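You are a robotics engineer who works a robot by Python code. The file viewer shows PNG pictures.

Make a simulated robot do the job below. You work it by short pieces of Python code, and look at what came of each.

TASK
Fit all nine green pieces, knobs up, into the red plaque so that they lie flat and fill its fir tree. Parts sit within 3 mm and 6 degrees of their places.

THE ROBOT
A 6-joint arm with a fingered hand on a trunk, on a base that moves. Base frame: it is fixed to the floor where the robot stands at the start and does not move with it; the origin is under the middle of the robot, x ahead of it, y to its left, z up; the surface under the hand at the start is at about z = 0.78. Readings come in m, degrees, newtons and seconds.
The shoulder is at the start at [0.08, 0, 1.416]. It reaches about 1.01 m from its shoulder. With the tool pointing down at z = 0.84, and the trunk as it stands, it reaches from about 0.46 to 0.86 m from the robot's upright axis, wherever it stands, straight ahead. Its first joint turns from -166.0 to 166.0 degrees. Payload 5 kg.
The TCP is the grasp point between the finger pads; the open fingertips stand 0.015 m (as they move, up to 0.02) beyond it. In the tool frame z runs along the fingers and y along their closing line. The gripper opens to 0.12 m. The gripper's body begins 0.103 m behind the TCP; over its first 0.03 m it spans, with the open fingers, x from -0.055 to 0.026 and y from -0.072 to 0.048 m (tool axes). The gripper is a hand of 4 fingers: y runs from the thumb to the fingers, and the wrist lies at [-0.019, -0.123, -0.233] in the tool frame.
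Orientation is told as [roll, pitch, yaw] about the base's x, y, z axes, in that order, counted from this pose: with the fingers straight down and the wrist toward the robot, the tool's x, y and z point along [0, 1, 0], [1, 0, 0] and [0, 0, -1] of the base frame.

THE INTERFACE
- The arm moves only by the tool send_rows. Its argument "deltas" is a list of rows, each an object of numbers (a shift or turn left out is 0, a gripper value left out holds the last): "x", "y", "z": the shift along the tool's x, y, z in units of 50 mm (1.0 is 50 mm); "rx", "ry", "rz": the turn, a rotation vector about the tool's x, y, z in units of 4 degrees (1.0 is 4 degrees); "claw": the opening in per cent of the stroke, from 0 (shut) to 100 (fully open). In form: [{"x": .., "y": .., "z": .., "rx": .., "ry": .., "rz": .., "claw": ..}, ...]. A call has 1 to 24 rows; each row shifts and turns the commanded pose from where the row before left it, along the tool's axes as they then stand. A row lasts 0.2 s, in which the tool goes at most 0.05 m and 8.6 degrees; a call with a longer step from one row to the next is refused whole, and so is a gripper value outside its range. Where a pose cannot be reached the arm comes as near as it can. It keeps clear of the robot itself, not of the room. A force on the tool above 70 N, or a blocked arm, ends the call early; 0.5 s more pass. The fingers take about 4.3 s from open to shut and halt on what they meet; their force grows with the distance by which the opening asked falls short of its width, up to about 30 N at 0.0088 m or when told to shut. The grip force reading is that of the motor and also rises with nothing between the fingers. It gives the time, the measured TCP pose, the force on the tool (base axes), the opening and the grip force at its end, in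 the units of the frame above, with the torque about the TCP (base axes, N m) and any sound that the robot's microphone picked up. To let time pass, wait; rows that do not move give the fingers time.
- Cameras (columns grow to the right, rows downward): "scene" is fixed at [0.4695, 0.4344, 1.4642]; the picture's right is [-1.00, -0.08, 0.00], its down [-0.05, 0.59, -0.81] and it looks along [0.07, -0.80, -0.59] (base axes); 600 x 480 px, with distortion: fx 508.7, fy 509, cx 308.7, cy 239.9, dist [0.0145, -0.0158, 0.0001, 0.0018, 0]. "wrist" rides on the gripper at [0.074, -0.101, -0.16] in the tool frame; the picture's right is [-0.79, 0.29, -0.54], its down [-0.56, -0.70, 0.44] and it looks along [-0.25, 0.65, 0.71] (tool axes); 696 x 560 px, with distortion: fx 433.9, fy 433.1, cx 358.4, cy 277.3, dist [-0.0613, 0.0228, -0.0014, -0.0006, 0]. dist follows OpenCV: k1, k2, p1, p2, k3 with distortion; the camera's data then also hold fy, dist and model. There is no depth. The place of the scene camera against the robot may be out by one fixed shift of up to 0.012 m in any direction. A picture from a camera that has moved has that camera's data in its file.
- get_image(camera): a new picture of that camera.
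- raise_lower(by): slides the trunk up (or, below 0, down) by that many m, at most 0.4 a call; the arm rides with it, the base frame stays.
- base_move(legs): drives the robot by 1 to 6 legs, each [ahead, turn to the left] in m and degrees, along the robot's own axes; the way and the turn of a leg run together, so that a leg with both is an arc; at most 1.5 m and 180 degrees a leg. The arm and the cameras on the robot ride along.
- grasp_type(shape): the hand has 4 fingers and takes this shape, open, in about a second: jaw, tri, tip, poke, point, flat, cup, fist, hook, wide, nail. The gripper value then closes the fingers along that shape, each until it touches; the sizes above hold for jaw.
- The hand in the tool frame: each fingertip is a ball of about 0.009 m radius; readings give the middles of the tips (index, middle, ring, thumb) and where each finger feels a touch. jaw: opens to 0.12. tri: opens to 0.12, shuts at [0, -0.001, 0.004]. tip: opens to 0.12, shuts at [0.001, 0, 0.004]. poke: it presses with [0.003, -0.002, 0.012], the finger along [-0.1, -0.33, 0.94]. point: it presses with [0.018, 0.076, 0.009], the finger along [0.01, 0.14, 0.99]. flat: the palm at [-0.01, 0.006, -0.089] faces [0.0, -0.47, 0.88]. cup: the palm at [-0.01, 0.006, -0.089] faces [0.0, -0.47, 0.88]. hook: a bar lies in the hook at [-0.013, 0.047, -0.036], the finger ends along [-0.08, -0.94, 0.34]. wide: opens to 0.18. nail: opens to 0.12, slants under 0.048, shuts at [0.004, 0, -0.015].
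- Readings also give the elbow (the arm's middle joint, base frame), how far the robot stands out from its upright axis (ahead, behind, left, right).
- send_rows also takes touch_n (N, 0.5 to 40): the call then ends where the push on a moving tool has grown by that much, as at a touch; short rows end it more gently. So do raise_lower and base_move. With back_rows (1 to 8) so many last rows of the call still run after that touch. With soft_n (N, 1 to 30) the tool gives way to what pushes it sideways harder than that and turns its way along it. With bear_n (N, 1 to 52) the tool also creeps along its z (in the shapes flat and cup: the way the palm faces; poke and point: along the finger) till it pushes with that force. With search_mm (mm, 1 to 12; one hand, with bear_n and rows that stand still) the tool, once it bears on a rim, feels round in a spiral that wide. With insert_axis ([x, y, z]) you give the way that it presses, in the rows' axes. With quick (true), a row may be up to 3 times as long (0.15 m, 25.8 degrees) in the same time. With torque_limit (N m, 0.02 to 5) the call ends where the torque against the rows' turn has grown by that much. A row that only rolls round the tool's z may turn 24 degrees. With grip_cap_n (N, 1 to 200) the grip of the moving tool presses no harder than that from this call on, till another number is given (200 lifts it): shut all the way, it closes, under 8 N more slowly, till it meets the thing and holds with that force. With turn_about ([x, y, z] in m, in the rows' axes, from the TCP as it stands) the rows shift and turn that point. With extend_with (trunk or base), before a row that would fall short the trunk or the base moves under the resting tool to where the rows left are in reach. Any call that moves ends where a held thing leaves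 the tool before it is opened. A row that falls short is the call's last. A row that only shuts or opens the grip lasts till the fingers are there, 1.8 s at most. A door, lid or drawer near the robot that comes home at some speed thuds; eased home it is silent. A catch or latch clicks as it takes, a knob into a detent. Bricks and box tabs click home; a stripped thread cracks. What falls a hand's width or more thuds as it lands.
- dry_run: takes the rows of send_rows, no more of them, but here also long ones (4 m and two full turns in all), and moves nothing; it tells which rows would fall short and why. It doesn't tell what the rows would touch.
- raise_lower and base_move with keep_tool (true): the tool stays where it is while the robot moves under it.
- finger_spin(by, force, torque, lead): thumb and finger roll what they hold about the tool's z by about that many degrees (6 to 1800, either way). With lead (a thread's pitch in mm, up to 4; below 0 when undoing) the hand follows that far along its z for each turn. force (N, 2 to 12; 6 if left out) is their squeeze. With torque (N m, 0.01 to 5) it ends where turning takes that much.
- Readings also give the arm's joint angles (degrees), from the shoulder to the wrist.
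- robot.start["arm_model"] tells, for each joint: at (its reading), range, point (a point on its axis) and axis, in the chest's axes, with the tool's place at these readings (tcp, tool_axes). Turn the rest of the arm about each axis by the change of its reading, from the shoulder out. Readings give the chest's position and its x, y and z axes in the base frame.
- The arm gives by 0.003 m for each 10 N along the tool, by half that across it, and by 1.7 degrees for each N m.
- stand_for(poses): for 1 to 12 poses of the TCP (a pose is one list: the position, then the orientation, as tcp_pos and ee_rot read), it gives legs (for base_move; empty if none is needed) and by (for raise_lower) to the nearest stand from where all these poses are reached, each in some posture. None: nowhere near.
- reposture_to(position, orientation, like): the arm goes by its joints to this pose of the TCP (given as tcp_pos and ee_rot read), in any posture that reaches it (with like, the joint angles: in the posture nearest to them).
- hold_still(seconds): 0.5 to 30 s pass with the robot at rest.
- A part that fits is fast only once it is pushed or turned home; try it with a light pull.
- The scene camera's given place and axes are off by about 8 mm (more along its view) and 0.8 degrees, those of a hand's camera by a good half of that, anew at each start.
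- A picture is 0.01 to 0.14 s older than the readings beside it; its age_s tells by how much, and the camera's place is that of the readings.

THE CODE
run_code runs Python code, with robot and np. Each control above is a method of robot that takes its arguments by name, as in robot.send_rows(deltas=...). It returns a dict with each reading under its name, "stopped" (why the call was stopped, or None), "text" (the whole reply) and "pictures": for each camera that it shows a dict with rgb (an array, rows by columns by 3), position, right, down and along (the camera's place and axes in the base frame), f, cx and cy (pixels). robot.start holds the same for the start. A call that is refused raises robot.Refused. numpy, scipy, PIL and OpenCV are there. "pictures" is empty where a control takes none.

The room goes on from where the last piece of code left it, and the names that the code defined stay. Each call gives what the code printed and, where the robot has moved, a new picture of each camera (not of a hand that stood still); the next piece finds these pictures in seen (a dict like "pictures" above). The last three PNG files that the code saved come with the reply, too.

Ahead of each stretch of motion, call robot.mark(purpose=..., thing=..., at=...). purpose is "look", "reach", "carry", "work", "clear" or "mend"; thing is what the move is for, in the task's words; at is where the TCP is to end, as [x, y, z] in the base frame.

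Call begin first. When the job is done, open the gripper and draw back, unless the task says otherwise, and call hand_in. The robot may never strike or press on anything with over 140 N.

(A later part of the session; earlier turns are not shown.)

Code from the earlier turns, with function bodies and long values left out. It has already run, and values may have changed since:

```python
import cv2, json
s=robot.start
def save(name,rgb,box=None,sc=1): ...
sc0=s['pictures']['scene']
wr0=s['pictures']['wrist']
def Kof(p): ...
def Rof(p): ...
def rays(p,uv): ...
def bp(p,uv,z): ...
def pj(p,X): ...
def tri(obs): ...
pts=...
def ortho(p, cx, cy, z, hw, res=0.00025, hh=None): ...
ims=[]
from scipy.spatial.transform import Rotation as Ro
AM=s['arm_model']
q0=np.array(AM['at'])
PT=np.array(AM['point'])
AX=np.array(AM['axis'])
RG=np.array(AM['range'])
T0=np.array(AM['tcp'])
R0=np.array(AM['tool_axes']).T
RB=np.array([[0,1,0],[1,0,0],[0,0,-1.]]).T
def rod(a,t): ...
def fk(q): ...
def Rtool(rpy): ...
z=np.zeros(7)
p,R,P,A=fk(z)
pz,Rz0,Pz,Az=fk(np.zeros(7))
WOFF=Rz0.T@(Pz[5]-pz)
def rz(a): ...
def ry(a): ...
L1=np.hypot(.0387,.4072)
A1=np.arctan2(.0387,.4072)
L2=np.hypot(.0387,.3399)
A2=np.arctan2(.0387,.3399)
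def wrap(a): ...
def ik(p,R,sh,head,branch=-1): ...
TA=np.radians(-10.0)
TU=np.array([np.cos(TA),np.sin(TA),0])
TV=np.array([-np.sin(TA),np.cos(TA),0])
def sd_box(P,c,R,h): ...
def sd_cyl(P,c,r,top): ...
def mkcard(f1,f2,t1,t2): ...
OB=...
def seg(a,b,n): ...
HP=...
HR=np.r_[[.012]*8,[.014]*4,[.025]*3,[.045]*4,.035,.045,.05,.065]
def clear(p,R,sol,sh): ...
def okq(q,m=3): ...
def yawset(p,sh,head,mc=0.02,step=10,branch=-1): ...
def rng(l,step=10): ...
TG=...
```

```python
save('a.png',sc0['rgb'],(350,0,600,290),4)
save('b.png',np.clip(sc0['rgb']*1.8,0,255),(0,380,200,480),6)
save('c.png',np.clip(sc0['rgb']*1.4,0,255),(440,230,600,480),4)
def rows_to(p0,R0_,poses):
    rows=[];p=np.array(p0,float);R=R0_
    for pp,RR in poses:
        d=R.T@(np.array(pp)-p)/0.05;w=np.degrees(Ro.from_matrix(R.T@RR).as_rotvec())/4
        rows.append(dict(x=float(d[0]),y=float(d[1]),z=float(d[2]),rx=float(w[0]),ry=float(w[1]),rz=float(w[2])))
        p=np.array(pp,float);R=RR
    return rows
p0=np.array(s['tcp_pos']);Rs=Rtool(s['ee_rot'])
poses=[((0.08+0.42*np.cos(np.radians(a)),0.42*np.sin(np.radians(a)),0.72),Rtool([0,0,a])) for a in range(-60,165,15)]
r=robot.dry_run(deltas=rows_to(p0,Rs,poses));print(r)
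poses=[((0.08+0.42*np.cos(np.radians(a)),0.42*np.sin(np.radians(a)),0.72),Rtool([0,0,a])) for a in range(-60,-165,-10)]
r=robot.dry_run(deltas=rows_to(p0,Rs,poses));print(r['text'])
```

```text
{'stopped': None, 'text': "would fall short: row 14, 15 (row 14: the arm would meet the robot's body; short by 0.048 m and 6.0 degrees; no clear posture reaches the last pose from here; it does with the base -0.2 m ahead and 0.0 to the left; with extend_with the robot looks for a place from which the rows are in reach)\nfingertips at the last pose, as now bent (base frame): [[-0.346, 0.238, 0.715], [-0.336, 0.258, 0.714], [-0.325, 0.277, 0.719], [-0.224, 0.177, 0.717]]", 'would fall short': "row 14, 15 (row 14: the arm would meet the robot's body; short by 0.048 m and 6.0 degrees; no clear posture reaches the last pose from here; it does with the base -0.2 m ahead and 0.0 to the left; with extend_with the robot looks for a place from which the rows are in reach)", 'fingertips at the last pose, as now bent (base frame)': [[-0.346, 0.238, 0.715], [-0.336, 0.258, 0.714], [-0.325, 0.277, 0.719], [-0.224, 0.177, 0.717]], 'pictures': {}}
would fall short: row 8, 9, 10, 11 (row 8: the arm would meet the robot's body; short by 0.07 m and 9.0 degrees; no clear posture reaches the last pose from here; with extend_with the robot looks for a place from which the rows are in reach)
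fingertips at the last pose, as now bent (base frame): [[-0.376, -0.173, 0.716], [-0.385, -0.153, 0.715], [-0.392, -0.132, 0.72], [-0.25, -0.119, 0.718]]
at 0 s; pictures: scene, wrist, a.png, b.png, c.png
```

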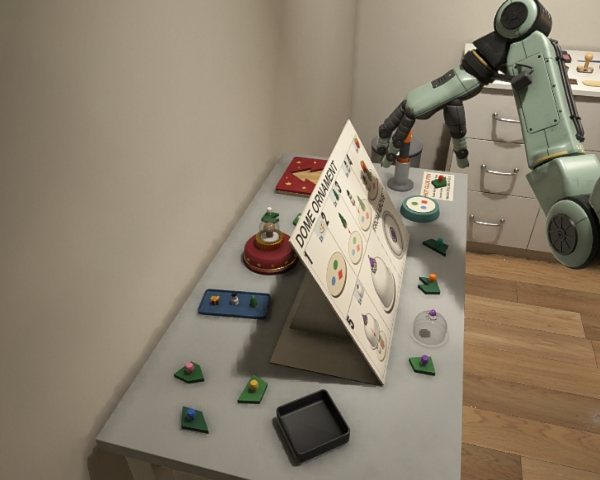

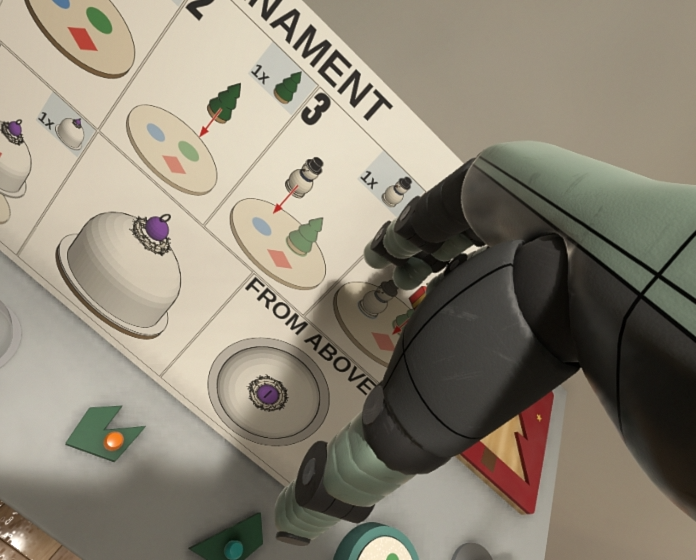

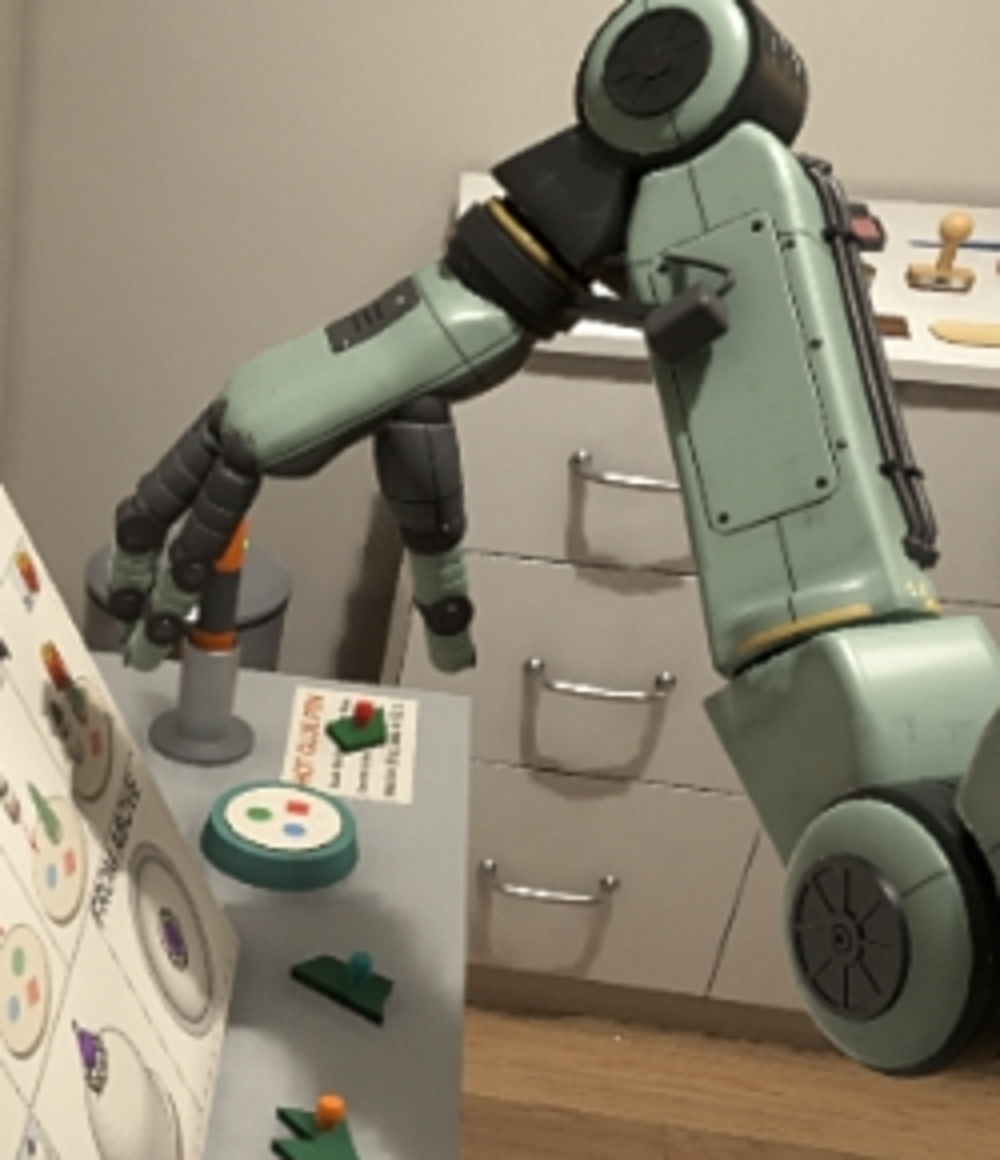

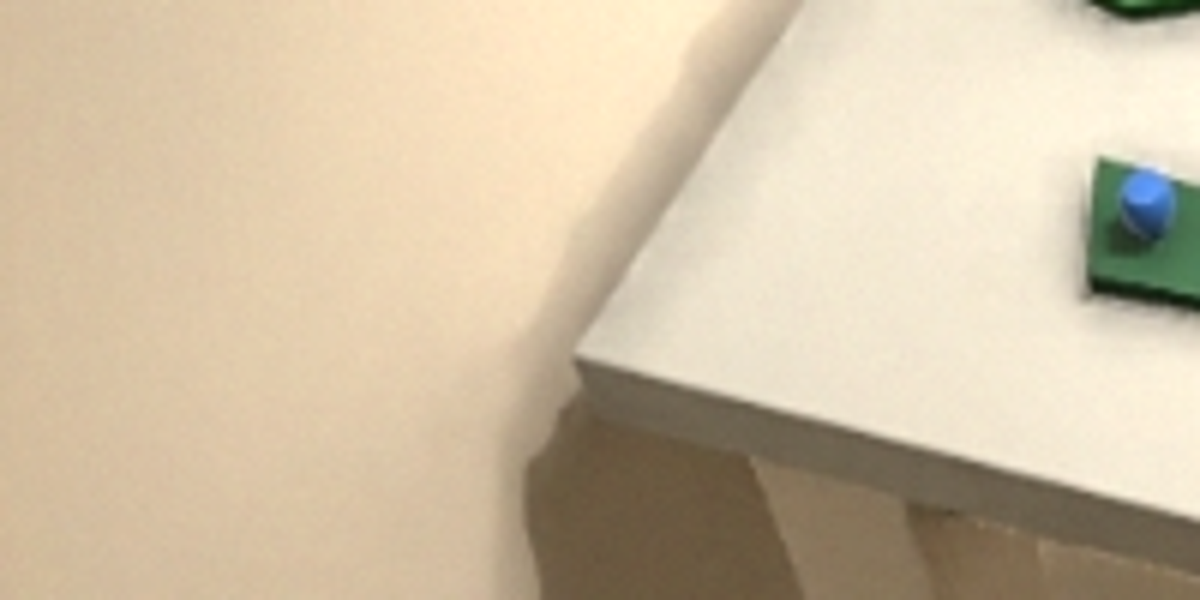

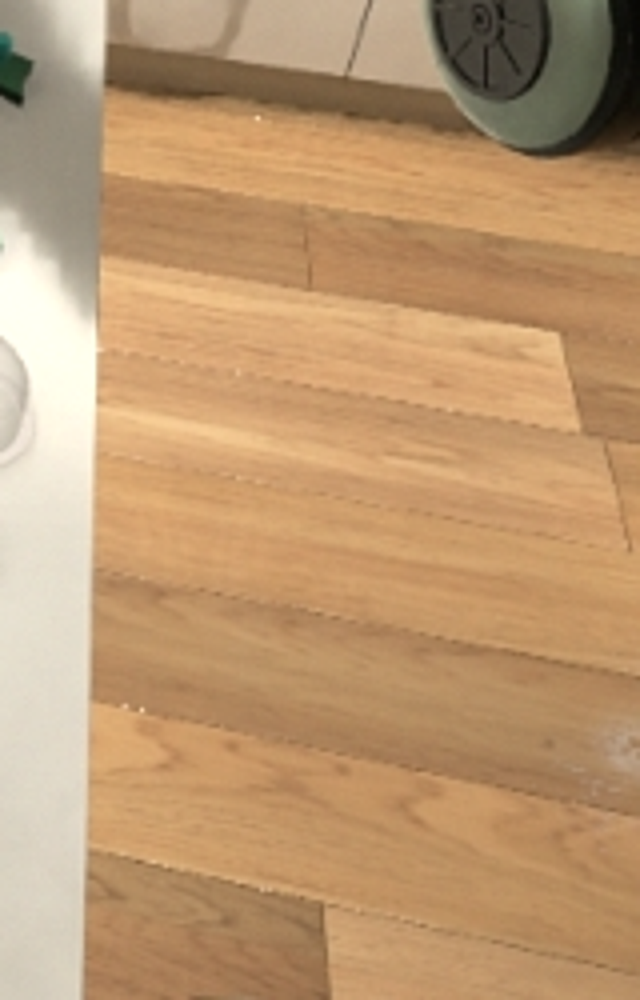

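```python
import time
t=time.time()
def free(x,y,z,yaw):
    r=robot.stand_for(poses=[[float(x),float(y),float(z),0,0,float(yaw)]])
    return r.get('legs')==[] ,r.get('by')
for z in (0.03,0.12,0.2,0.3):
    for a in (0,90,-90):
        o=[]
        for rr in (0.2,0.3,0.4,0.5):
            f,b=free(rr*np.cos(np.radians(a)),rr*np.sin(np.radians(a)),z,wrap(a+90));o.append((rr,int(f),b))
        print(z,a,o,round(time.time()-t,1))
        if time.time()-t>100: break
```

```text
0.03 0 [(0.2, 0, -0.6), (0.3, 0, -0.6), (0.4, 0, -0.6), (0.5, 0, -0.6)] 1.9
0.03 90 [(0.2, 0, -0.6), (0.3, 0, -0.6), (0.4, 1, -0.6), (0.5, 0, -0.6)] 4.2
0.03 -90 [(0.2, 0, None), (0.3, 0, -0.6), (0.4, 0, -0.6), (0.5, 0, -0.6)] 7.3
0.12 0 [(0.2, 0, -0.6), (0.3, 0, -0.6), (0.4, 1, -0.6), (0.5, 0, -0.6)] 8.9
0.12 90 [(0.2, 0, -0.6), (0.3, 0, -0.6), (0.4, 0, -0.6), (0.5, 0, -0.6)] 10.4
0.12 -90 [(0.2, 0, -0.6), (0.3, 0, -0.6), (0.4, 0, -0.6), (0.5, 0, -0.6)] 11.8
0.2 0 [(0.2, 0, -0.5), (0.3, 0, -0.5), (0.4, 1, -0.5), (0.5, 1, -0.6)] 13.9
0.2 90 [(0.2, 0, -0.6), (0.3, 0, -0.6), (0.4, 1, -0.6), (0.5, 0, -0.6)] 15.7
0.2 -90 [(0.2, 0, -0.6), (0.3, 0, -0.6), (0.4, 1, -0.6), (0.5, 0, -0.6)] 16.9
0.3 0 [(0.2, 1, -0.3), (0.3, 1, -0.4), (0.4, 1, -0.4), (0.5, 1, -0.5)] 18.0
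0.3 90 [(0.2, 1, -0.4), (0.3, 1, -0.4), (0.4, 1, -0.5), (0.5, 1, -0.6)] 19.3
0.3 -90 [(0.2, 0, -0.4), (0.3, 0, -0.4), (0.4, 1, -0.5), (0.5, 0, -0.5)] 20.3
at 0 s; pictures: scene, wrist
```

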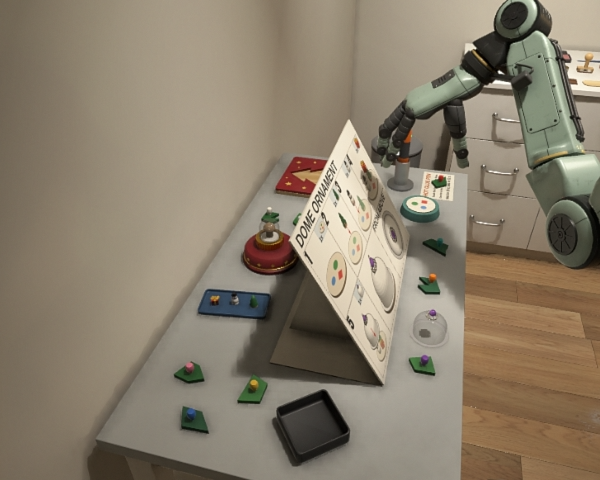

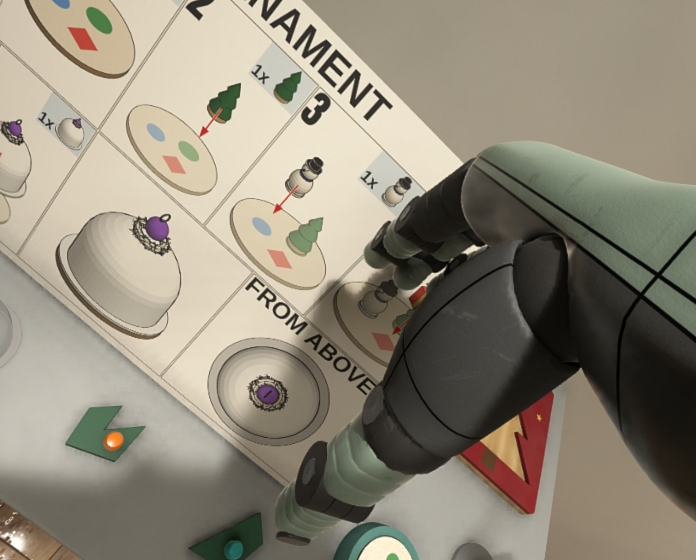

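```python
t=time.time()
def dr(x,y,z,yaw):
    r=robot.dry_run(deltas=rows_to(p0,Rs,[((x,y,z),Rtool([0,0,yaw]))]))
    return r.get('would fall short',r['text'])
for z in (0.03,0.15):
    for a in (0,90,-90):
        for rr in (0.25,0.35,0.45):
            print(z,a,rr,dr(rr*np.cos(np.radians(a)),rr*np.sin(np.radians(a)),z,a+(90 if a<=0 else -90))[:260],round(time.time()-t,1))
```

```text
0.03 0 0.25 row 1 (row 1: the arm is stretched; short by 0.522 m and 44.0 degrees; no clear posture reaches the last pose from here; with extend_with the robot looks for a place from which the rows are in reach) 0.6
0.03 0 0.35 row 1 (row 1: the arm is stretched; short by 0.535 m and 45.0 degrees; no clear posture reaches the last pose from here; with extend_with the robot looks for a place from which the rows are in reach) 1.1
0.03 0 0.45 row 1 (row 1: the arm is stretched; short by 0.558 m and 47.0 degrees; the last pose is in reach with the trunk moved by -0.6 m; with extend_with the robot looks for a place from which the rows are in reach) 1.5
0.03 90 0.25 row 1 (row 1: joint 6 at its end (1 is at the shoulder); short by 0.506 m and 0.0 degrees; no clear posture reaches the last pose from here; with extend_with the robot looks for a place from which the rows are in reach) 2.1
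0.03 90 0.35 row 1 (row 1: joint 1, 6 at its end (1 is at the shoulder); short by 0.586 m and 0.0 degrees; no clear posture reaches the last pose from here; with extend_with the robot looks for a place from which the rows are in reach) 2.7
0.03 90 0.45 row 1 (row 1: joint 1 at its end (1 is at the shoulder); short by 0.691 m and 0.0 degrees; the last pose is in reach with the trunk moved by -0.65 m; with extend_with the robot looks for a place from which the rows are in reach) 3.2
0.03 -90 0.25 row 1 (row 1: the arm is stretched; short by 0.523 m and 0.0 degrees; no clear posture reaches the last pose from here; with extend_with the robot looks for a place from which the rows are in reach) 3.8
0.03 -90 0.35 row 1 (row 1: the arm is stretched; short by 0.549 m and 0.0 degrees; no clear posture reaches the last pose from here; with extend_with the robot looks for a place from which the rows are in reach) 4.4
0.03 -90 0.45 row 1 (row 1: the arm is stretched; short by 0.582 m and 0.0 degrees; the last pose is in reach with the trunk moved by -0.65 m; with extend_with the robot looks for a place from which the rows are in reach) 4.7
0.15 0 0.25 row 1 (row 1: the arm is stretched; short by 0.388 m and 36.0 degrees; no clear posture reaches the last pose from here; with extend_with the robot looks for a place from which the rows are in reach) 5.3
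0.15 0 0.35 row 1 (row 1: the arm is stretched; short by 0.408 m and 38.0 degrees; the last pose is in reach with the trunk moved by -0.45 m; with extend_with the robot looks for a place from which the rows are in reach) 5.6
0.15 0 0.45 row 1 (row 1: the arm is stretched; short by 0.434 m and 40.0 degrees; the last pose is in reach with the trunk moved by -0.5 m; with extend_with the robot looks for a place from which the rows are in reach) 5.9
0.15 90 0.25 row 1 (row 1: joint 1, 6 at its end (1 is at the shoulder); short by 0.436 m and 0.0 degrees; no clear posture reaches the last pose from here; with extend_with the robot looks for a place from which the rows are in reach) 6.2
0.15 90 0.35 row 1 (row 1: joint 1 at its end (1 is at the shoulder); short by 0.544 m and 0.0 degrees; no clear posture reaches the last pose from here; with extend_with the robot looks for a place from which the rows are in reach) 6.8
0.15 90 0.45 row 1 (row 1: joint 1 at its end (1 is at the shoulder); short by 0.646 m and 0.0 degrees; the last pose is in reach with the trunk moved by -0.55 m; with extend_with the robot looks for a place from which the rows are in reach) 7.2
0.15 -90 0.25 row 1 (row 1: the arm is stretched; short by 0.397 m and 0.0 degrees; no clear posture reaches the last pose from here; with extend_with the robot looks for a place from which the rows are in reach) 7.7
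0.15 -90 0.35 row 1 (row 1: the arm is stretched; short by 0.427 m and 0.0 degrees; the last pose is in reach with the trunk moved by -0.5 m; with extend_with the robot looks for a place from which the rows are in reach) 8.1
0.15 -90 0.45 row 1 (row 1: the arm is stretched; short by 0.465 m and 0.0 degrees; the last pose is in reach with the trunk moved by -0.6 m; with extend_with the robot looks for a place from which the rows are in reach) 8.4
at 0 s; pictures: scene, wrist
```

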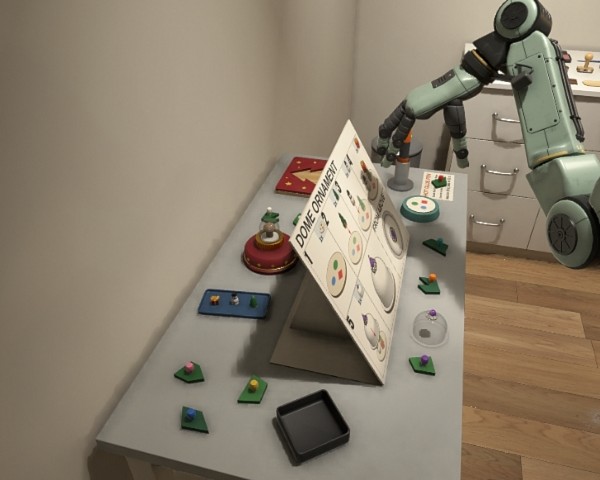

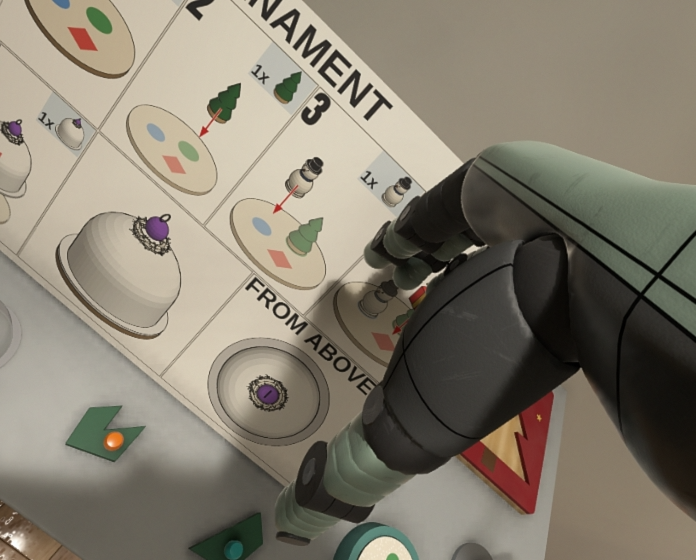

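```python
t=time.time()
def edge(a,z):
    lo,hi=0.2,0.56
    for _ in range(5):
        m=(lo+hi)/2
        if 'in reach with the trunk' in dr(m*np.cos(np.radians(a)),m*np.sin(np.radians(a)),z,a+90): hi=m
        else: lo=m
    return round(hi,3)
for z in (0.04,0.10):
    print(z,[(a,edge(a,z)) for a in (-120,-90,-60,-45,-30,0,30,45,60,90,120)],round(time.time()-t))
```

```text
0.04 [(-120, 0.56), (-90, 0.369), (-60, 0.369), (-45, 0.369), (-30, 0.369), (0, 0.369), (30, 0.369), (45, 0.369), (60, 0.369), (90, 0.369), (120, 0.369)] 27
0.1 [(-120, 0.56), (-90, 0.335), (-60, 0.335), (-45, 0.335), (-30, 0.335), (0, 0.335), (30, 0.358), (45, 0.358), (60, 0.358), (90, 0.358), (120, 0.358)] 55
at 0 s; pictures: scene, wrist
```

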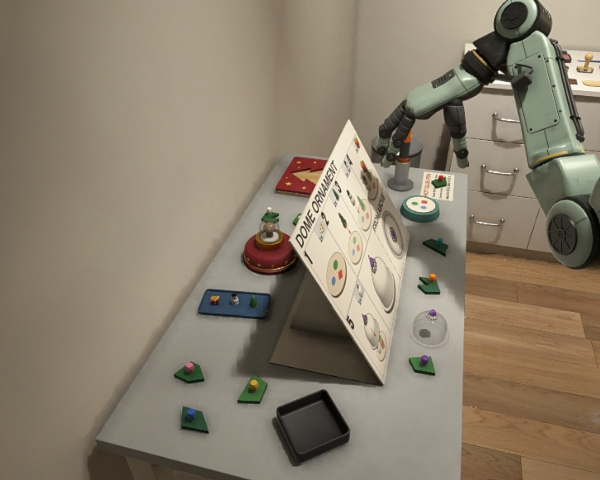

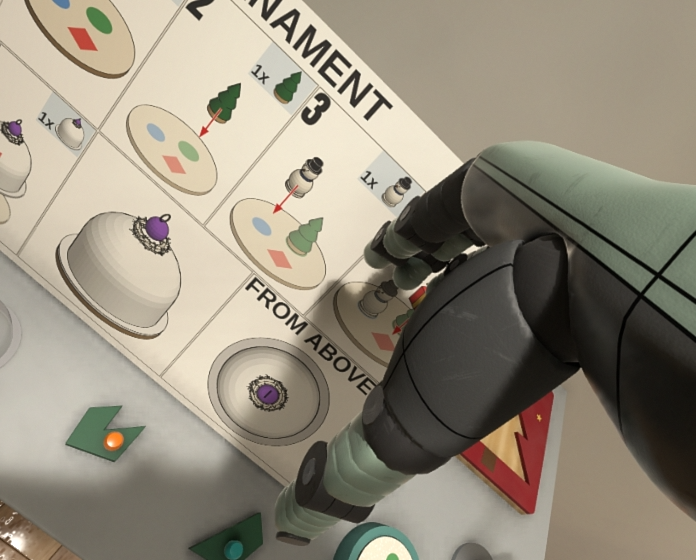

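```python
HP=np.vstack([seg((.004,.022,0),(.008,.05,-.055),4),seg((-.014,.06,0),(-.014,.06,-.06),3),seg((-.036,.06,0),(-.04,.06,-.06),3),seg((0,-.022,0),(0,-.055,-.06),4),seg((0,-.055,-.07),(-.005,-.04,-.115),3),
  seg((.005,.025,-.10),(.0,-.045,-.145),4),seg((-.036,.025,-.10),(-.035,-.045,-.145),4),[(.074,-.101,-.16)],[(.04,-.085,-.168)],seg((-.019,-.07,-.165),WOFF,3)])
HR=np.r_[[.011]*4,[.012]*6,[.013]*4,[.02]*3,[.025]*8,.025,.012,.04,.042,.056]
def clear(p,R,sol,sh):
    q,E,W,Rf=sol
    F=E+Rf@np.array([-.0387,0,-.09])
    P=np.vstack([p+HP@R.T,seg(W,F,6),[E],seg(E,sh,5)[1:]]);r=np.r_[HR,[.056]*6,.075,[.07]*4]
    return min((float((f(P)-r).min()),k) for k,f in OB.items())
OB['glue']=lambda P:sd_cyl(P,(.335,-.73),.018,.96)
for u,v,h in [(.28,-.33,1.56),(.38,-.3,1.56),(.48,-.3,1.56),(.42,-.37,1.56),(.48,-.33,1.5)]:
    sh=u*TU+v*TV+[0,0,h];print((u,v),sh)
    for k,w in TG.items(): print('   ',k,rng(yawset((*w,.805),sh,-10,0.015)),'   | other wrist:',rng(yawset((*w,.805),sh,-10,0.015,branch=1)))
im=sc0['rgb'].copy();im=cv2.resize(im,None,fx=2,fy=2)
so=ik(p0,Rs,np.array([.0808,-.001,1.416]),0);q,E,W,Rf=so;F=E+Rf@np.array([-.0387,0,-.09])
P=np.vstack([p0+HP@Rs.T,seg(W,F,6),[E]]);rr=np.r_[HR,[.056]*6,.075]
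for X,r_ in zip(P,rr):
    uv=pj(sc0,X)[0]*2;d=(X-sc0['position'])@sc0['along'];cv2.circle(im,(int(uv[0]),int(uv[1])),int(2*509*r_/d),(255,255,0),1)
save('a.png',im,(600,0,1200,600),1.6)
```

```text
(0.28, -0.33) [ 0.2184 -0.3736  1.56  ]
    blue -20..-20 80..80    | other wrist: -20..-20 80..80
    pink 80..80    | other wrist: 80..80
    yellow -    | other wrist: -
    purple -180..-180 130..140    | other wrist: -180..-180 130..140
    orange -110..-60 90..90    | other wrist: 90..90
    teal -180..-180 -130..-80 80..100    | other wrist: -130..-90
    red -110..10 60..70 110..120    | other wrist: -110..-110 -70..10
    white 70..70    | other wrist: 70..70
    hid -    | other wrist: -
    ptip -50..30    | other wrist: -30..30
    pbr -170..-150 -100..-40 -10..-10    | other wrist: -170..-150 -100..-80 -40..-40 -10..-10
    pbl -60..30 80..110 160..170    | other wrist: -30..30 80..90
(0.38, -0.3) [ 0.3221 -0.3614  1.56  ]
    blue -50..-40 110..110    | other wrist: -50..-40 110..110
    pink -80..-80    | other wrist: -80..-80
    yellow -110..-90    | other wrist: -
    purple -180..-180 130..140    | other wrist: -180..-180 130..140
    orange -120..-70    | other wrist: -
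    teal -180..-180 -130..-110 100..140    | other wrist: -180..-180 -120..-110
    red -110..10 60..60 100..120    | other wrist: -90..10
    white -    | other wrist: -
    hid -    | other wrist: -
    ptip -30..40    | other wrist: -30..40
    pbr -180..-180 -80..-40 -10..-10 50..50 150..170    | other wrist: -180..-180 -50..-40 -10..-10 50..50 160..170
    pbl -50..30 80..100 140..140    | other wrist: -50..30
(0.48, -0.3) [ 0.4206 -0.3788  1.56  ]
    blue -70..-60    | other wrist: -70..-60
    pink -90..-90    | other wrist: -90..-90
    yellow -    | other wrist: -
    purple -180..-180 130..140    | other wrist: -180..-180 130..140
    orange -120..-60    | other wrist: -120..-80
    teal -180..-180 80..140    | other wrist: -180..-180 90..140
    red -110..10 90..120    | other wrist: -100..10 110..120
    white -    | other wrist: -
    hid -    | other wrist: -
    ptip 20..90    | other wrist: 20..70
    pbr -50..-40 -10..-10 50..80 120..160    | other wrist: -50..-40 -10..-10 50..50 150..160
    pbl -30..30 80..80    | other wrist: -30..30
(0.42, -0.37) [ 0.3494 -0.4373  1.56  ]
    blue -30..-30 100..110    | other wrist: -30..-30 100..110
    pink -    | other wrist: -
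    yellow -    | other wrist: -
    purple -180..-180 130..140    | other wrist: -180..-180 130..140
    orange -120..-80 90..90    | other wrist: -120..-120 90..90
    teal -130..-70 80..140    | other wrist: -130..-70 140..140
    red -110..10 90..120    | other wrist: -100..10 120..120
    white -    | other wrist: -
    hid -    | other wrist: -
    ptip -30..90    | other wrist: -30..80
    pbr -80..-40 -10..-10 50..90 130..170    | other wrist: -50..-40 -10..-10 50..70 160..170
    pbl -60..30 80..100    | other wrist: -50..30
(0.48, -0.33) [ 0.4154 -0.4083  1.5   ]
    blue -80..-80    | other wrist: -80..-80
    pink -    | other wrist: -
    yellow -    | other wrist: -
    purple -    | other wrist: -
    orange -    | other wrist: -
    teal -    | other wrist: -
    red -60..10 120..120    | other wrist: -60..10 120..120
    white -    | other wrist: -
    hid -    | other wrist: -
    ptip -    | other wrist: -
    pbr -    | other wrist: -
    pbl -    | other wrist: -
at 0 s; pictures: a.png
```

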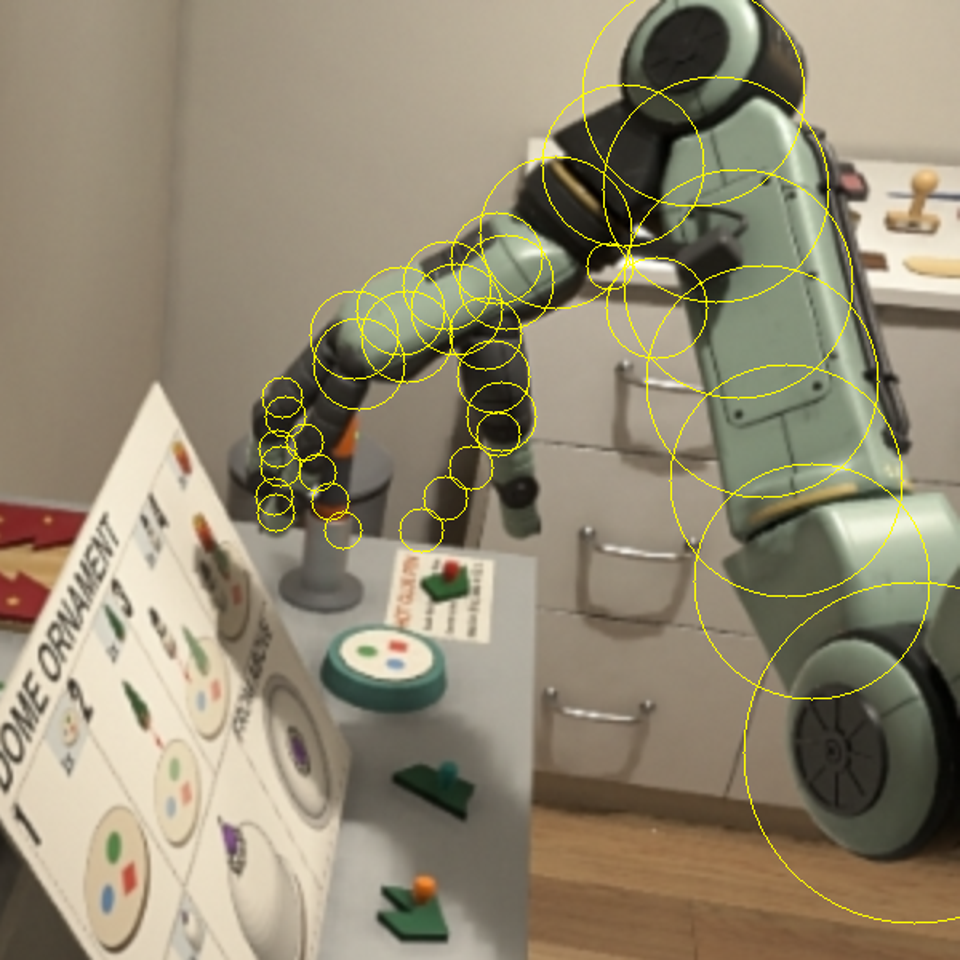

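```python
def grid(im,step=100):
    im=im.copy()
    for x in range(0,im.shape[1],step):
        for y in range(0,im.shape[0],step): cv2.circle(im,(x,y),1,(0,255,255),-1)
    return im
a=ortho(sc0,0.525,-0.745,0.795,0.125);b=ortho(wr0,0.535,-0.735,0.795,0.125)
save('a.png',grid(a));save('b.png',grid(b))
c=np.hstack([ortho(wr0,0.305,-0.335,0.787,0.05),np.clip(ortho(wr0,0.275,-0.46,0.787,0.05)*2.0,0,255).astype(np.uint8)])
save('c.png',grid(c))
```

```text
at 0 s; pictures: a.png, b.png, c.png
```

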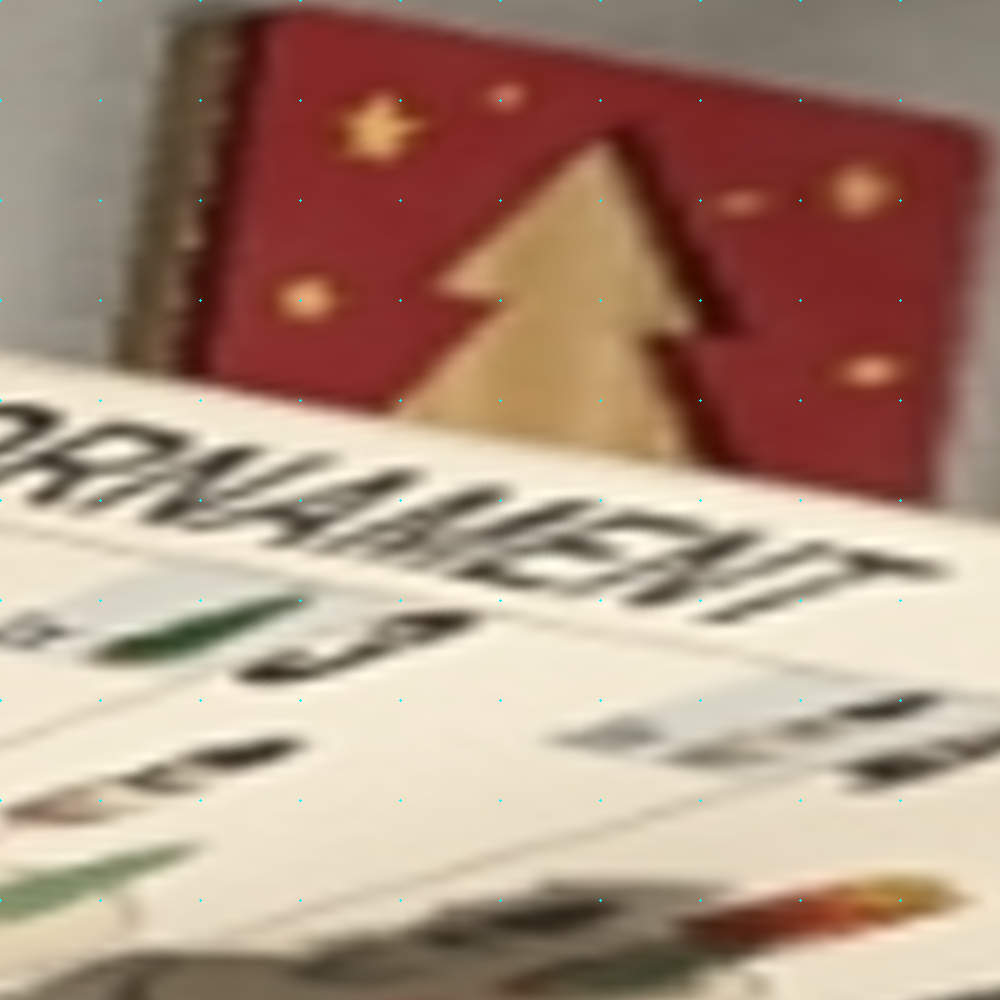

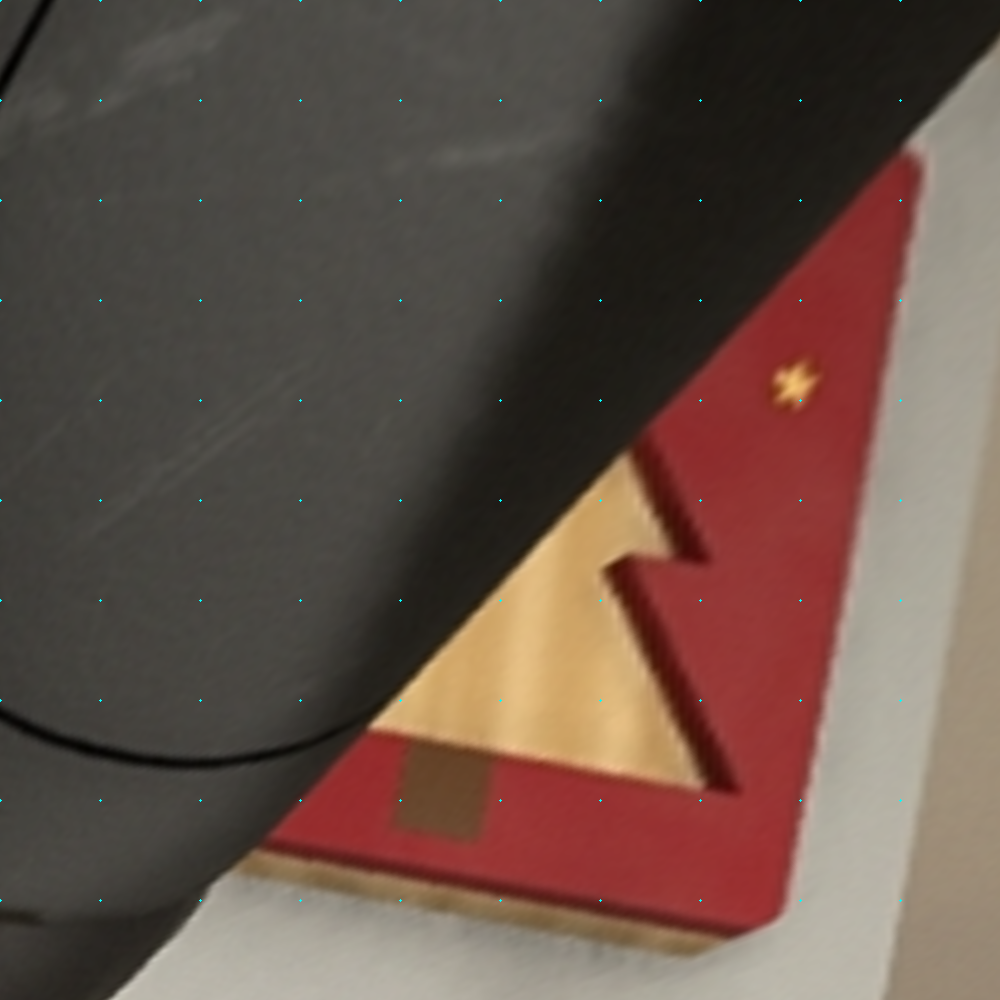

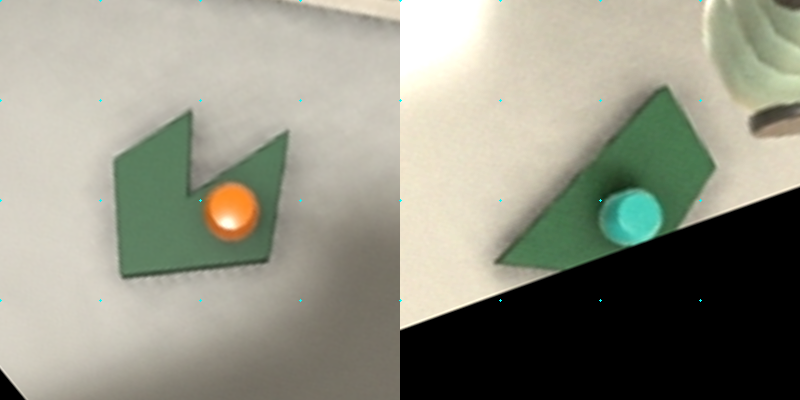

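```python
from scipy.interpolate import PchipInterpolator
CAMP=Rs.T@(wr0['position']-p0);CAMR=Rof(wr0)@Rs
print(CAMP,CAMR)
def vcam(p,R):
    d=dict(wr0);d['position']=np.array(p)+R@CAMP;M=CAMR@R.T;d['right'],d['down'],d['along']=M;return d
ST=dict(s)
def shoulder(st=None):
    st=st or ST
    return np.array(st['chest position'])+0.0799*np.array(st['chest axes'][0]),st['robot x, y, heading'][2]
def cur(): return np.r_[ST['tcp_pos'],ST['ee_rot']]
def path(wps,v=0.04,w=7.5,start=None,ramp=2.5):
    W=np.array([cur() if start is None else start]+[list(x) if len(x)==6 else [*x[:3],0,0,x[3]] for x in wps],float)
    W[0,5]=W[1,5]+wrap(W[0,5]-W[1,5]) if abs(W[0,5]-W[1,5])>200 else W[0,5]
    def ln(D): return np.maximum(np.linalg.norm(D[:,:3],axis=1)/v,np.linalg.norm(D[:,3:],axis=1)/w)
    t=np.r_[0,np.cumsum(ln(np.diff(W,axis=0))+1e-6)]
    f=PchipInterpolator(t,W);tt=np.linspace(0,t[-1],600);X=f(tt)
    S=np.r_[0,np.cumsum(ln(np.diff(X,axis=0))+1e-9)]
    n=1
    while True:
        k=np.arange(n)+.5;sp=np.minimum(1,np.minimum(k,n-k)/ramp+.1)
        if sp.sum()>=S[-1]:break
        n+=1
    return f(np.interp(np.cumsum(sp)/sp.sum()*S[-1],S,tt))
def check(X,sh=None,head=None,verbose=False,branch=-1):
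    if sh is None: sh,head=shoulder()
    worst=(9,'');Q=[]
    for i,x in enumerate(X):
        R=Rtool(x[3:]);so=ik(x[:3],R,sh,head,branch)
        if so is None: print(i,x,'unreachable');return False
        c=clear(x[:3],R,so,sh);worst=min(worst,(round(c[0],3),c[1],i));Q.append(so[0])
        if verbose: print(i,x,np.round(so[0]),round(c[0],3),c[1])
    Q=np.array(Q);ok=all(okq(q,0.5) for q in Q)
    print('rows',len(X),'clear',worst,'limits ok',ok,'qmin',Q.min(0).round(),'qmax',Q.max(0).round())
    return ok and worst[0]>0.008
feat=np.array([(.655,-.53,.787),(.68,-.57,.787),(.57,-.51,.787),(.54,-.55,.787),(.615,-.75,.795),(.463,-.795,.795),(.49,-.65,.795),(.52,-.79,.795)])
sh,hd=shoulder();rs=np.random.RandomState(0);best=[]
for i in range(30000):
    x=np.array([rs.uniform(.4,.65),rs.uniform(-.75,-.5),rs.uniform(1.0,1.14),rs.uniform(-15,15),rs.uniform(-10,20),rs.uniform(-90,-10)])
    R=Rtool(x[3:]);c=vcam(x[:3],R);uv=pj(c,feat)
    m=min(uv[:,0].min()-10,(np.where(uv[:,1]>440,480,320)-uv[:,0]).min(),uv[:,1].min()-10,550-uv[:,1].max())
    if m<0: continue
    so=ik(x[:3],R,sh,hd)
    if not so or not okq(so[0]) or so[0][3]<35 or clear(x[:3],R,so,sh)[0]<0.04: continue
    oc=min(OB['card'](seg(c['position'],f_,60)).min() for f_ in feat)
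    best.append((min(oc,0.02)*5-c['position'][2],oc,m,x,c['position']))
best.sort(key=lambda b:-b[0])
for b in best[:8]:print(b)
```

```text
[ 0.0748 -0.1029 -0.1599] [[-0.7885  0.2876 -0.5437]
 [-0.5597 -0.7019  0.4405]
 [-0.2549  0.6517  0.7143]]
(np.float64(-1.0453383365328974), np.float64(0.04509867038954527), np.float64(19.673368384844082), array([  0.5717,  -0.5869,   1.0162, -12.441 ,  -5.6763, -37.198 ]), array([ 0.5441, -0.4311,  1.1453]))
(np.float64(-1.0571754312127204), np.float64(0.034516992074535256), np.float64(10.337883943536895), array([  0.4556,  -0.6925,   1.0141,  -1.71  ,  -7.38  , -10.3593]), array([ 0.3496, -0.5923,  1.1572]))
(np.float64(-1.058229970767339), np.float64(0.09783146310899389), np.float64(5.2598827995725514), array([  0.624 ,  -0.6032,   1.0162, -14.9334,   3.9831, -38.3982]), array([ 0.6213, -0.4564,  1.1582]))
(np.float64(-1.0582709058882467), np.float64(0.05268633302918847), np.float64(0.5550672407313186), array([  0.5794,  -0.6172,   1.0082, -13.5487,   7.4464, -23.5435]), array([ 0.5462, -0.4826,  1.1583]))
(np.float64(-1.0591424191658099), np.float64(0.030981113538872625), np.float64(5.7687279514037755), array([  0.5485,  -0.6232,   1.0084,  -5.0439,  -1.0841, -34.717 ]), array([ 0.512 , -0.4902,  1.1591]))
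(np.float64(-1.06041719611643), np.float64(0.016270577550273262), np.float64(13.32273110052597), array([  0.427 ,  -0.6823,   1.0105, -11.6833,  -5.2983, -10.5267]), array([ 0.3327, -0.5574,  1.1418]))
(np.float64(-1.0633355973050176), np.float64(0.06613381073795503), np.float64(3.3095111148629712), array([  0.5892,  -0.5726,   1.0253, -11.451 ,  -2.0688, -41.4832]), array([ 0.5779, -0.4224,  1.1633]))
(np.float64(-1.0653306990939055), np.float64(0.09928302833813069), np.float64(0.2424825678432967), array([  0.6335,  -0.5213,   1.0409, -13.8516,  -6.6714, -50.4049]), array([ 0.6437, -0.3596,  1.1653]))
at 0 s; pictures: none, as the robot has not moved
```

```python
V1=[0.585,-0.60,1.06,-8,0,-38]
c=vcam(V1[:3],Rtool(V1[3:]));print(c['position'],pj(c,feat).round())
X=path([[0.37,-0.48,1.07,0,0,-30],[0.47,-0.57,1.11,0,0,-42],V1])
check(X,verbose=True)
print(robot.dry_run(deltas=rows_to(p0,Rs,[(x[:3],Rtool(x[3:])) for x in X]))['text'])
```

```text
[ 0.5632 -0.4608  1.2079] [[ 72. 359.]
 [122. 329.]
 [ 45. 470.]
 [105. 498.]
 [300. 379.]
 [357. 509.]
 [233. 526.]
 [343. 458.]]
0 [ 0.3354 -0.4158  1.0229  0.0912  0.     -2.1239] [  73.   20.    0.  114.   39. -114.  -48.] 0.052 card
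1 [ 0.337  -0.4233  1.0302  0.0703  0.     -7.3129] [  73.   21.    0.  115.   37. -113.  -44.] 0.055 card
2 [  0.3427  -0.4365   1.0412   0.0411   0.     -14.7257] [  72.   22.    0.  116.   33. -111.  -38.] 0.057 card
3 [  0.3527  -0.4536   1.0535   0.0151   0.     -22.1386] [  70.   23.    0.  115.   28. -110.  -32.] 0.054 card
4 [  0.3687  -0.478    1.0688   0.0001   0.     -29.5368] [  68.   26.    0.  113.   23. -108.  -25.] 0.047 card
5 [  0.3911  -0.5065   1.0845   0.       0.     -34.9235] [  66.   31.    0.  108.   19. -106.  -21.] 0.046 card
6 [  0.4174  -0.533    1.0976   0.       0.     -38.6932] [  64.   35.    0.  103.   15. -103.  -17.] 0.05 card
7 [  0.4472  -0.557    1.1072   0.       0.     -41.2923] [  62.   39.    0.   96.   12. -100.  -15.] 0.058 card
8 [  0.482   -0.575    1.1092  -0.1561   0.     -41.9843] [ 59.  43.   0.  88.  10. -96. -13.] 0.055 card
9 [  0.5179  -0.5879   1.0993  -2.0195   0.     -41.566 ] [ 57.  46.   0.  81.   7. -90. -13.] 0.061 card
10 [  0.5523  -0.5964   1.0818  -4.9164   0.     -40.2976] [ 54.  48.   0.  73.   4. -84. -14.] 0.075 card
11 [  0.5753  -0.5994   1.0669  -7.088    0.     -38.8025] [ 52.  49.   0.  68.   2. -80. -15.] 0.085 card
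12 [  0.585  -0.6     1.06   -8.      0.    -38.   ] [ 51.  50.   0.  66.   2. -78. -15.] 0.087 wall
rows 13 clear (0.046, 'card', 5) limits ok True qmin [  51.   20.    0.   66.    2. -114.  -48.] qmax [ 73.  50.   0. 116.  39. -78. -13.]
every row is in reach
fingertips at the last pose, as now bent (base frame): [[0.642, -0.636, 1.055], [0.629, -0.653, 1.058], [0.616, -0.67, 1.066], [0.529, -0.557, 1.058]]
at 0 s; pictures: scene, wrist
```

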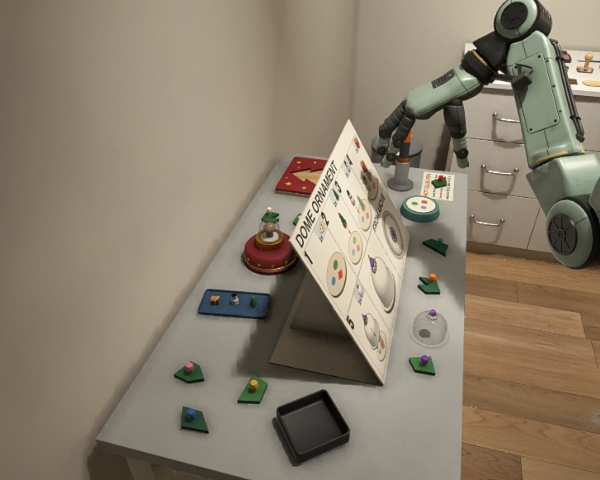

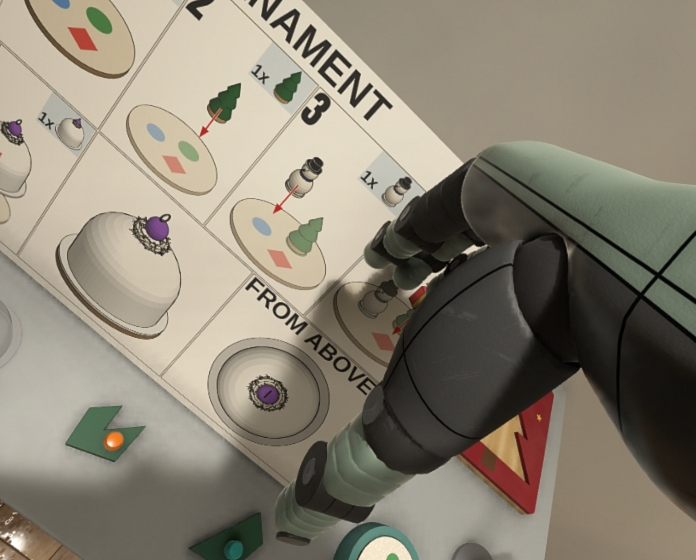

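```python
import pickle
LOG=[];PICS={}
def upd(r,show=True):
    for k,v in r.items():
        if k not in('pictures',): ST[k]=v
    LOG.append({k:v for k,v in r.items() if k!='pictures'})
    if show: print(r['text'] if show=='all' else ' | '.join('%s %s'%(k,r.get(k)) for k in ('t','stopped','tcp_pos','ee_rot','contact_force','width','gripper_force') ),{k:v for k,v in r.items() if k not in s})
    return r
def send(X,claw=None,show=True,start=None,**kw):
    X=np.atleast_2d(X)
    for i in range(0,len(X),24):
        c=cur() if start is None or i else np.array(start)
        rows=rows_to(c[:3],Rtool(c[3:]),[(x[:3],Rtool(x[3:])) for x in X[i:i+24]])
        if claw is not None:
            for r_ in rows: r_['claw']=claw
        r=upd(robot.send_rows(deltas=rows,**kw),show)
        if r['stopped']: break
    return r
def snap(name,cam='wrist'):
    r=robot.get_image(camera=cam);p=dict(r['pictures'][cam]);p['pose']=cur();p['tips']=np.array(ST['fingertips']);p['base']=list(ST['robot x, y, heading']);p['q']=list(ST['joint angles']);PICS[name]=p
    pickle.dump(PICS,open('pics.pkl','wb'));return p
PICS['w0']=dict(wr0,pose=cur(),tips=np.array(s['fingertips']),base=s['robot x, y, heading']);PICS['s0']=sc0
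V1=[0.585,-0.60,1.06,-8,0,-43]
robot.mark(purpose='look',thing='red plaque and the green pieces behind the card',at=V1[:3])
upd(robot.grasp_type(shape='tip'),'all')
X=path([[0.37,-0.48,1.07,0,0,-30],[0.47,-0.57,1.11,0,0,-42],V1])
if check(X) and np.array(ST['fingertips'])[:,1].max()<0.075:
    send(X,claw=25,show='all');p=snap('v1');save('a.png',p['rgb'],None,2)
```

```text
t: 0.9
tcp_pos: [0.3351, -0.413, 1.02]
ee_rot: [0.1, 0.0, 0.1]
contact_force: [-0.1, 0.0, 0.2]
torque: [-0.01, 0.03, 0.04]
width: 0.116
gripper_force: 0.0
shape: tip
fingertips: [[0.0004, 0.0635, 0.0053], [-0.0121, -0.0033, -0.0498], [-0.0335, -0.0084, -0.0632], [0.0008, -0.0709, 0.0033]]
joint angles: [73.1, 20.3, 0.0, 113.1, 39.4, -114.9, -50.1]
elbow: [0.1342, -0.1705, 1.0474]
trunk travel left (down, up): [-0.696, 0.144]
robot x, y, heading: [-0.0011, -0.001, -0.1]
stands out: [0.41, 0.296, 0.338, 0.489]
chest position: [0.0008, -0.0012, 1.4159]
chest axes: [[1.0, 0.0, 0.0], [0.0, 1.0, 0.0001], [0.0, -0.0001, 1.0]] {}
rows 13 clear (0.046, 'card', 5) limits ok True qmin [  50.   20.    0.   66.   -2. -114.  -48.] qmax [ 73.  50.   0. 116.  39. -78. -10.]
t: 4.0
tcp_pos: [0.5834, -0.6001, 1.0607]
ee_rot: [-8.1, 0.2, -42.9]
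contact_force: [-0.6, -0.7, 0.1]
torque: [0.0, 0.02, 0.0]
width: 0.0283
gripper_force: 0.1
shape: tip
fingertips: [[0.0007, 0.0239, 0.0054], [-0.0111, -0.0042, -0.055], [-0.0318, -0.0079, -0.0649], [0.001, -0.0252, 0.0042]]
joint angles: [50.1, 49.9, 0.0, 65.5, -2.1, -77.9, -10.1]
elbow: [0.2945, -0.2573, 1.1848]
joints allow a turn about the tool's z of: [70.0, -50.0]
trunk travel left (down, up): [-0.696, 0.144]
robot x, y, heading: [-0.0011, -0.001, -0.1]
stands out: [0.645, 0.296, 0.338, 0.66]
chest position: [0.0007, -0.0013, 1.4159]
chest axes: [[1.0, 0.0, 0.0001], [0.0, 1.0, 0.0002], [-0.0001, -0.0002, 1.0]] {"joints allow a turn about the tool's z of": [70.0, -50.0]}
at 4 s; pictures: scene, wrist, a.png
```

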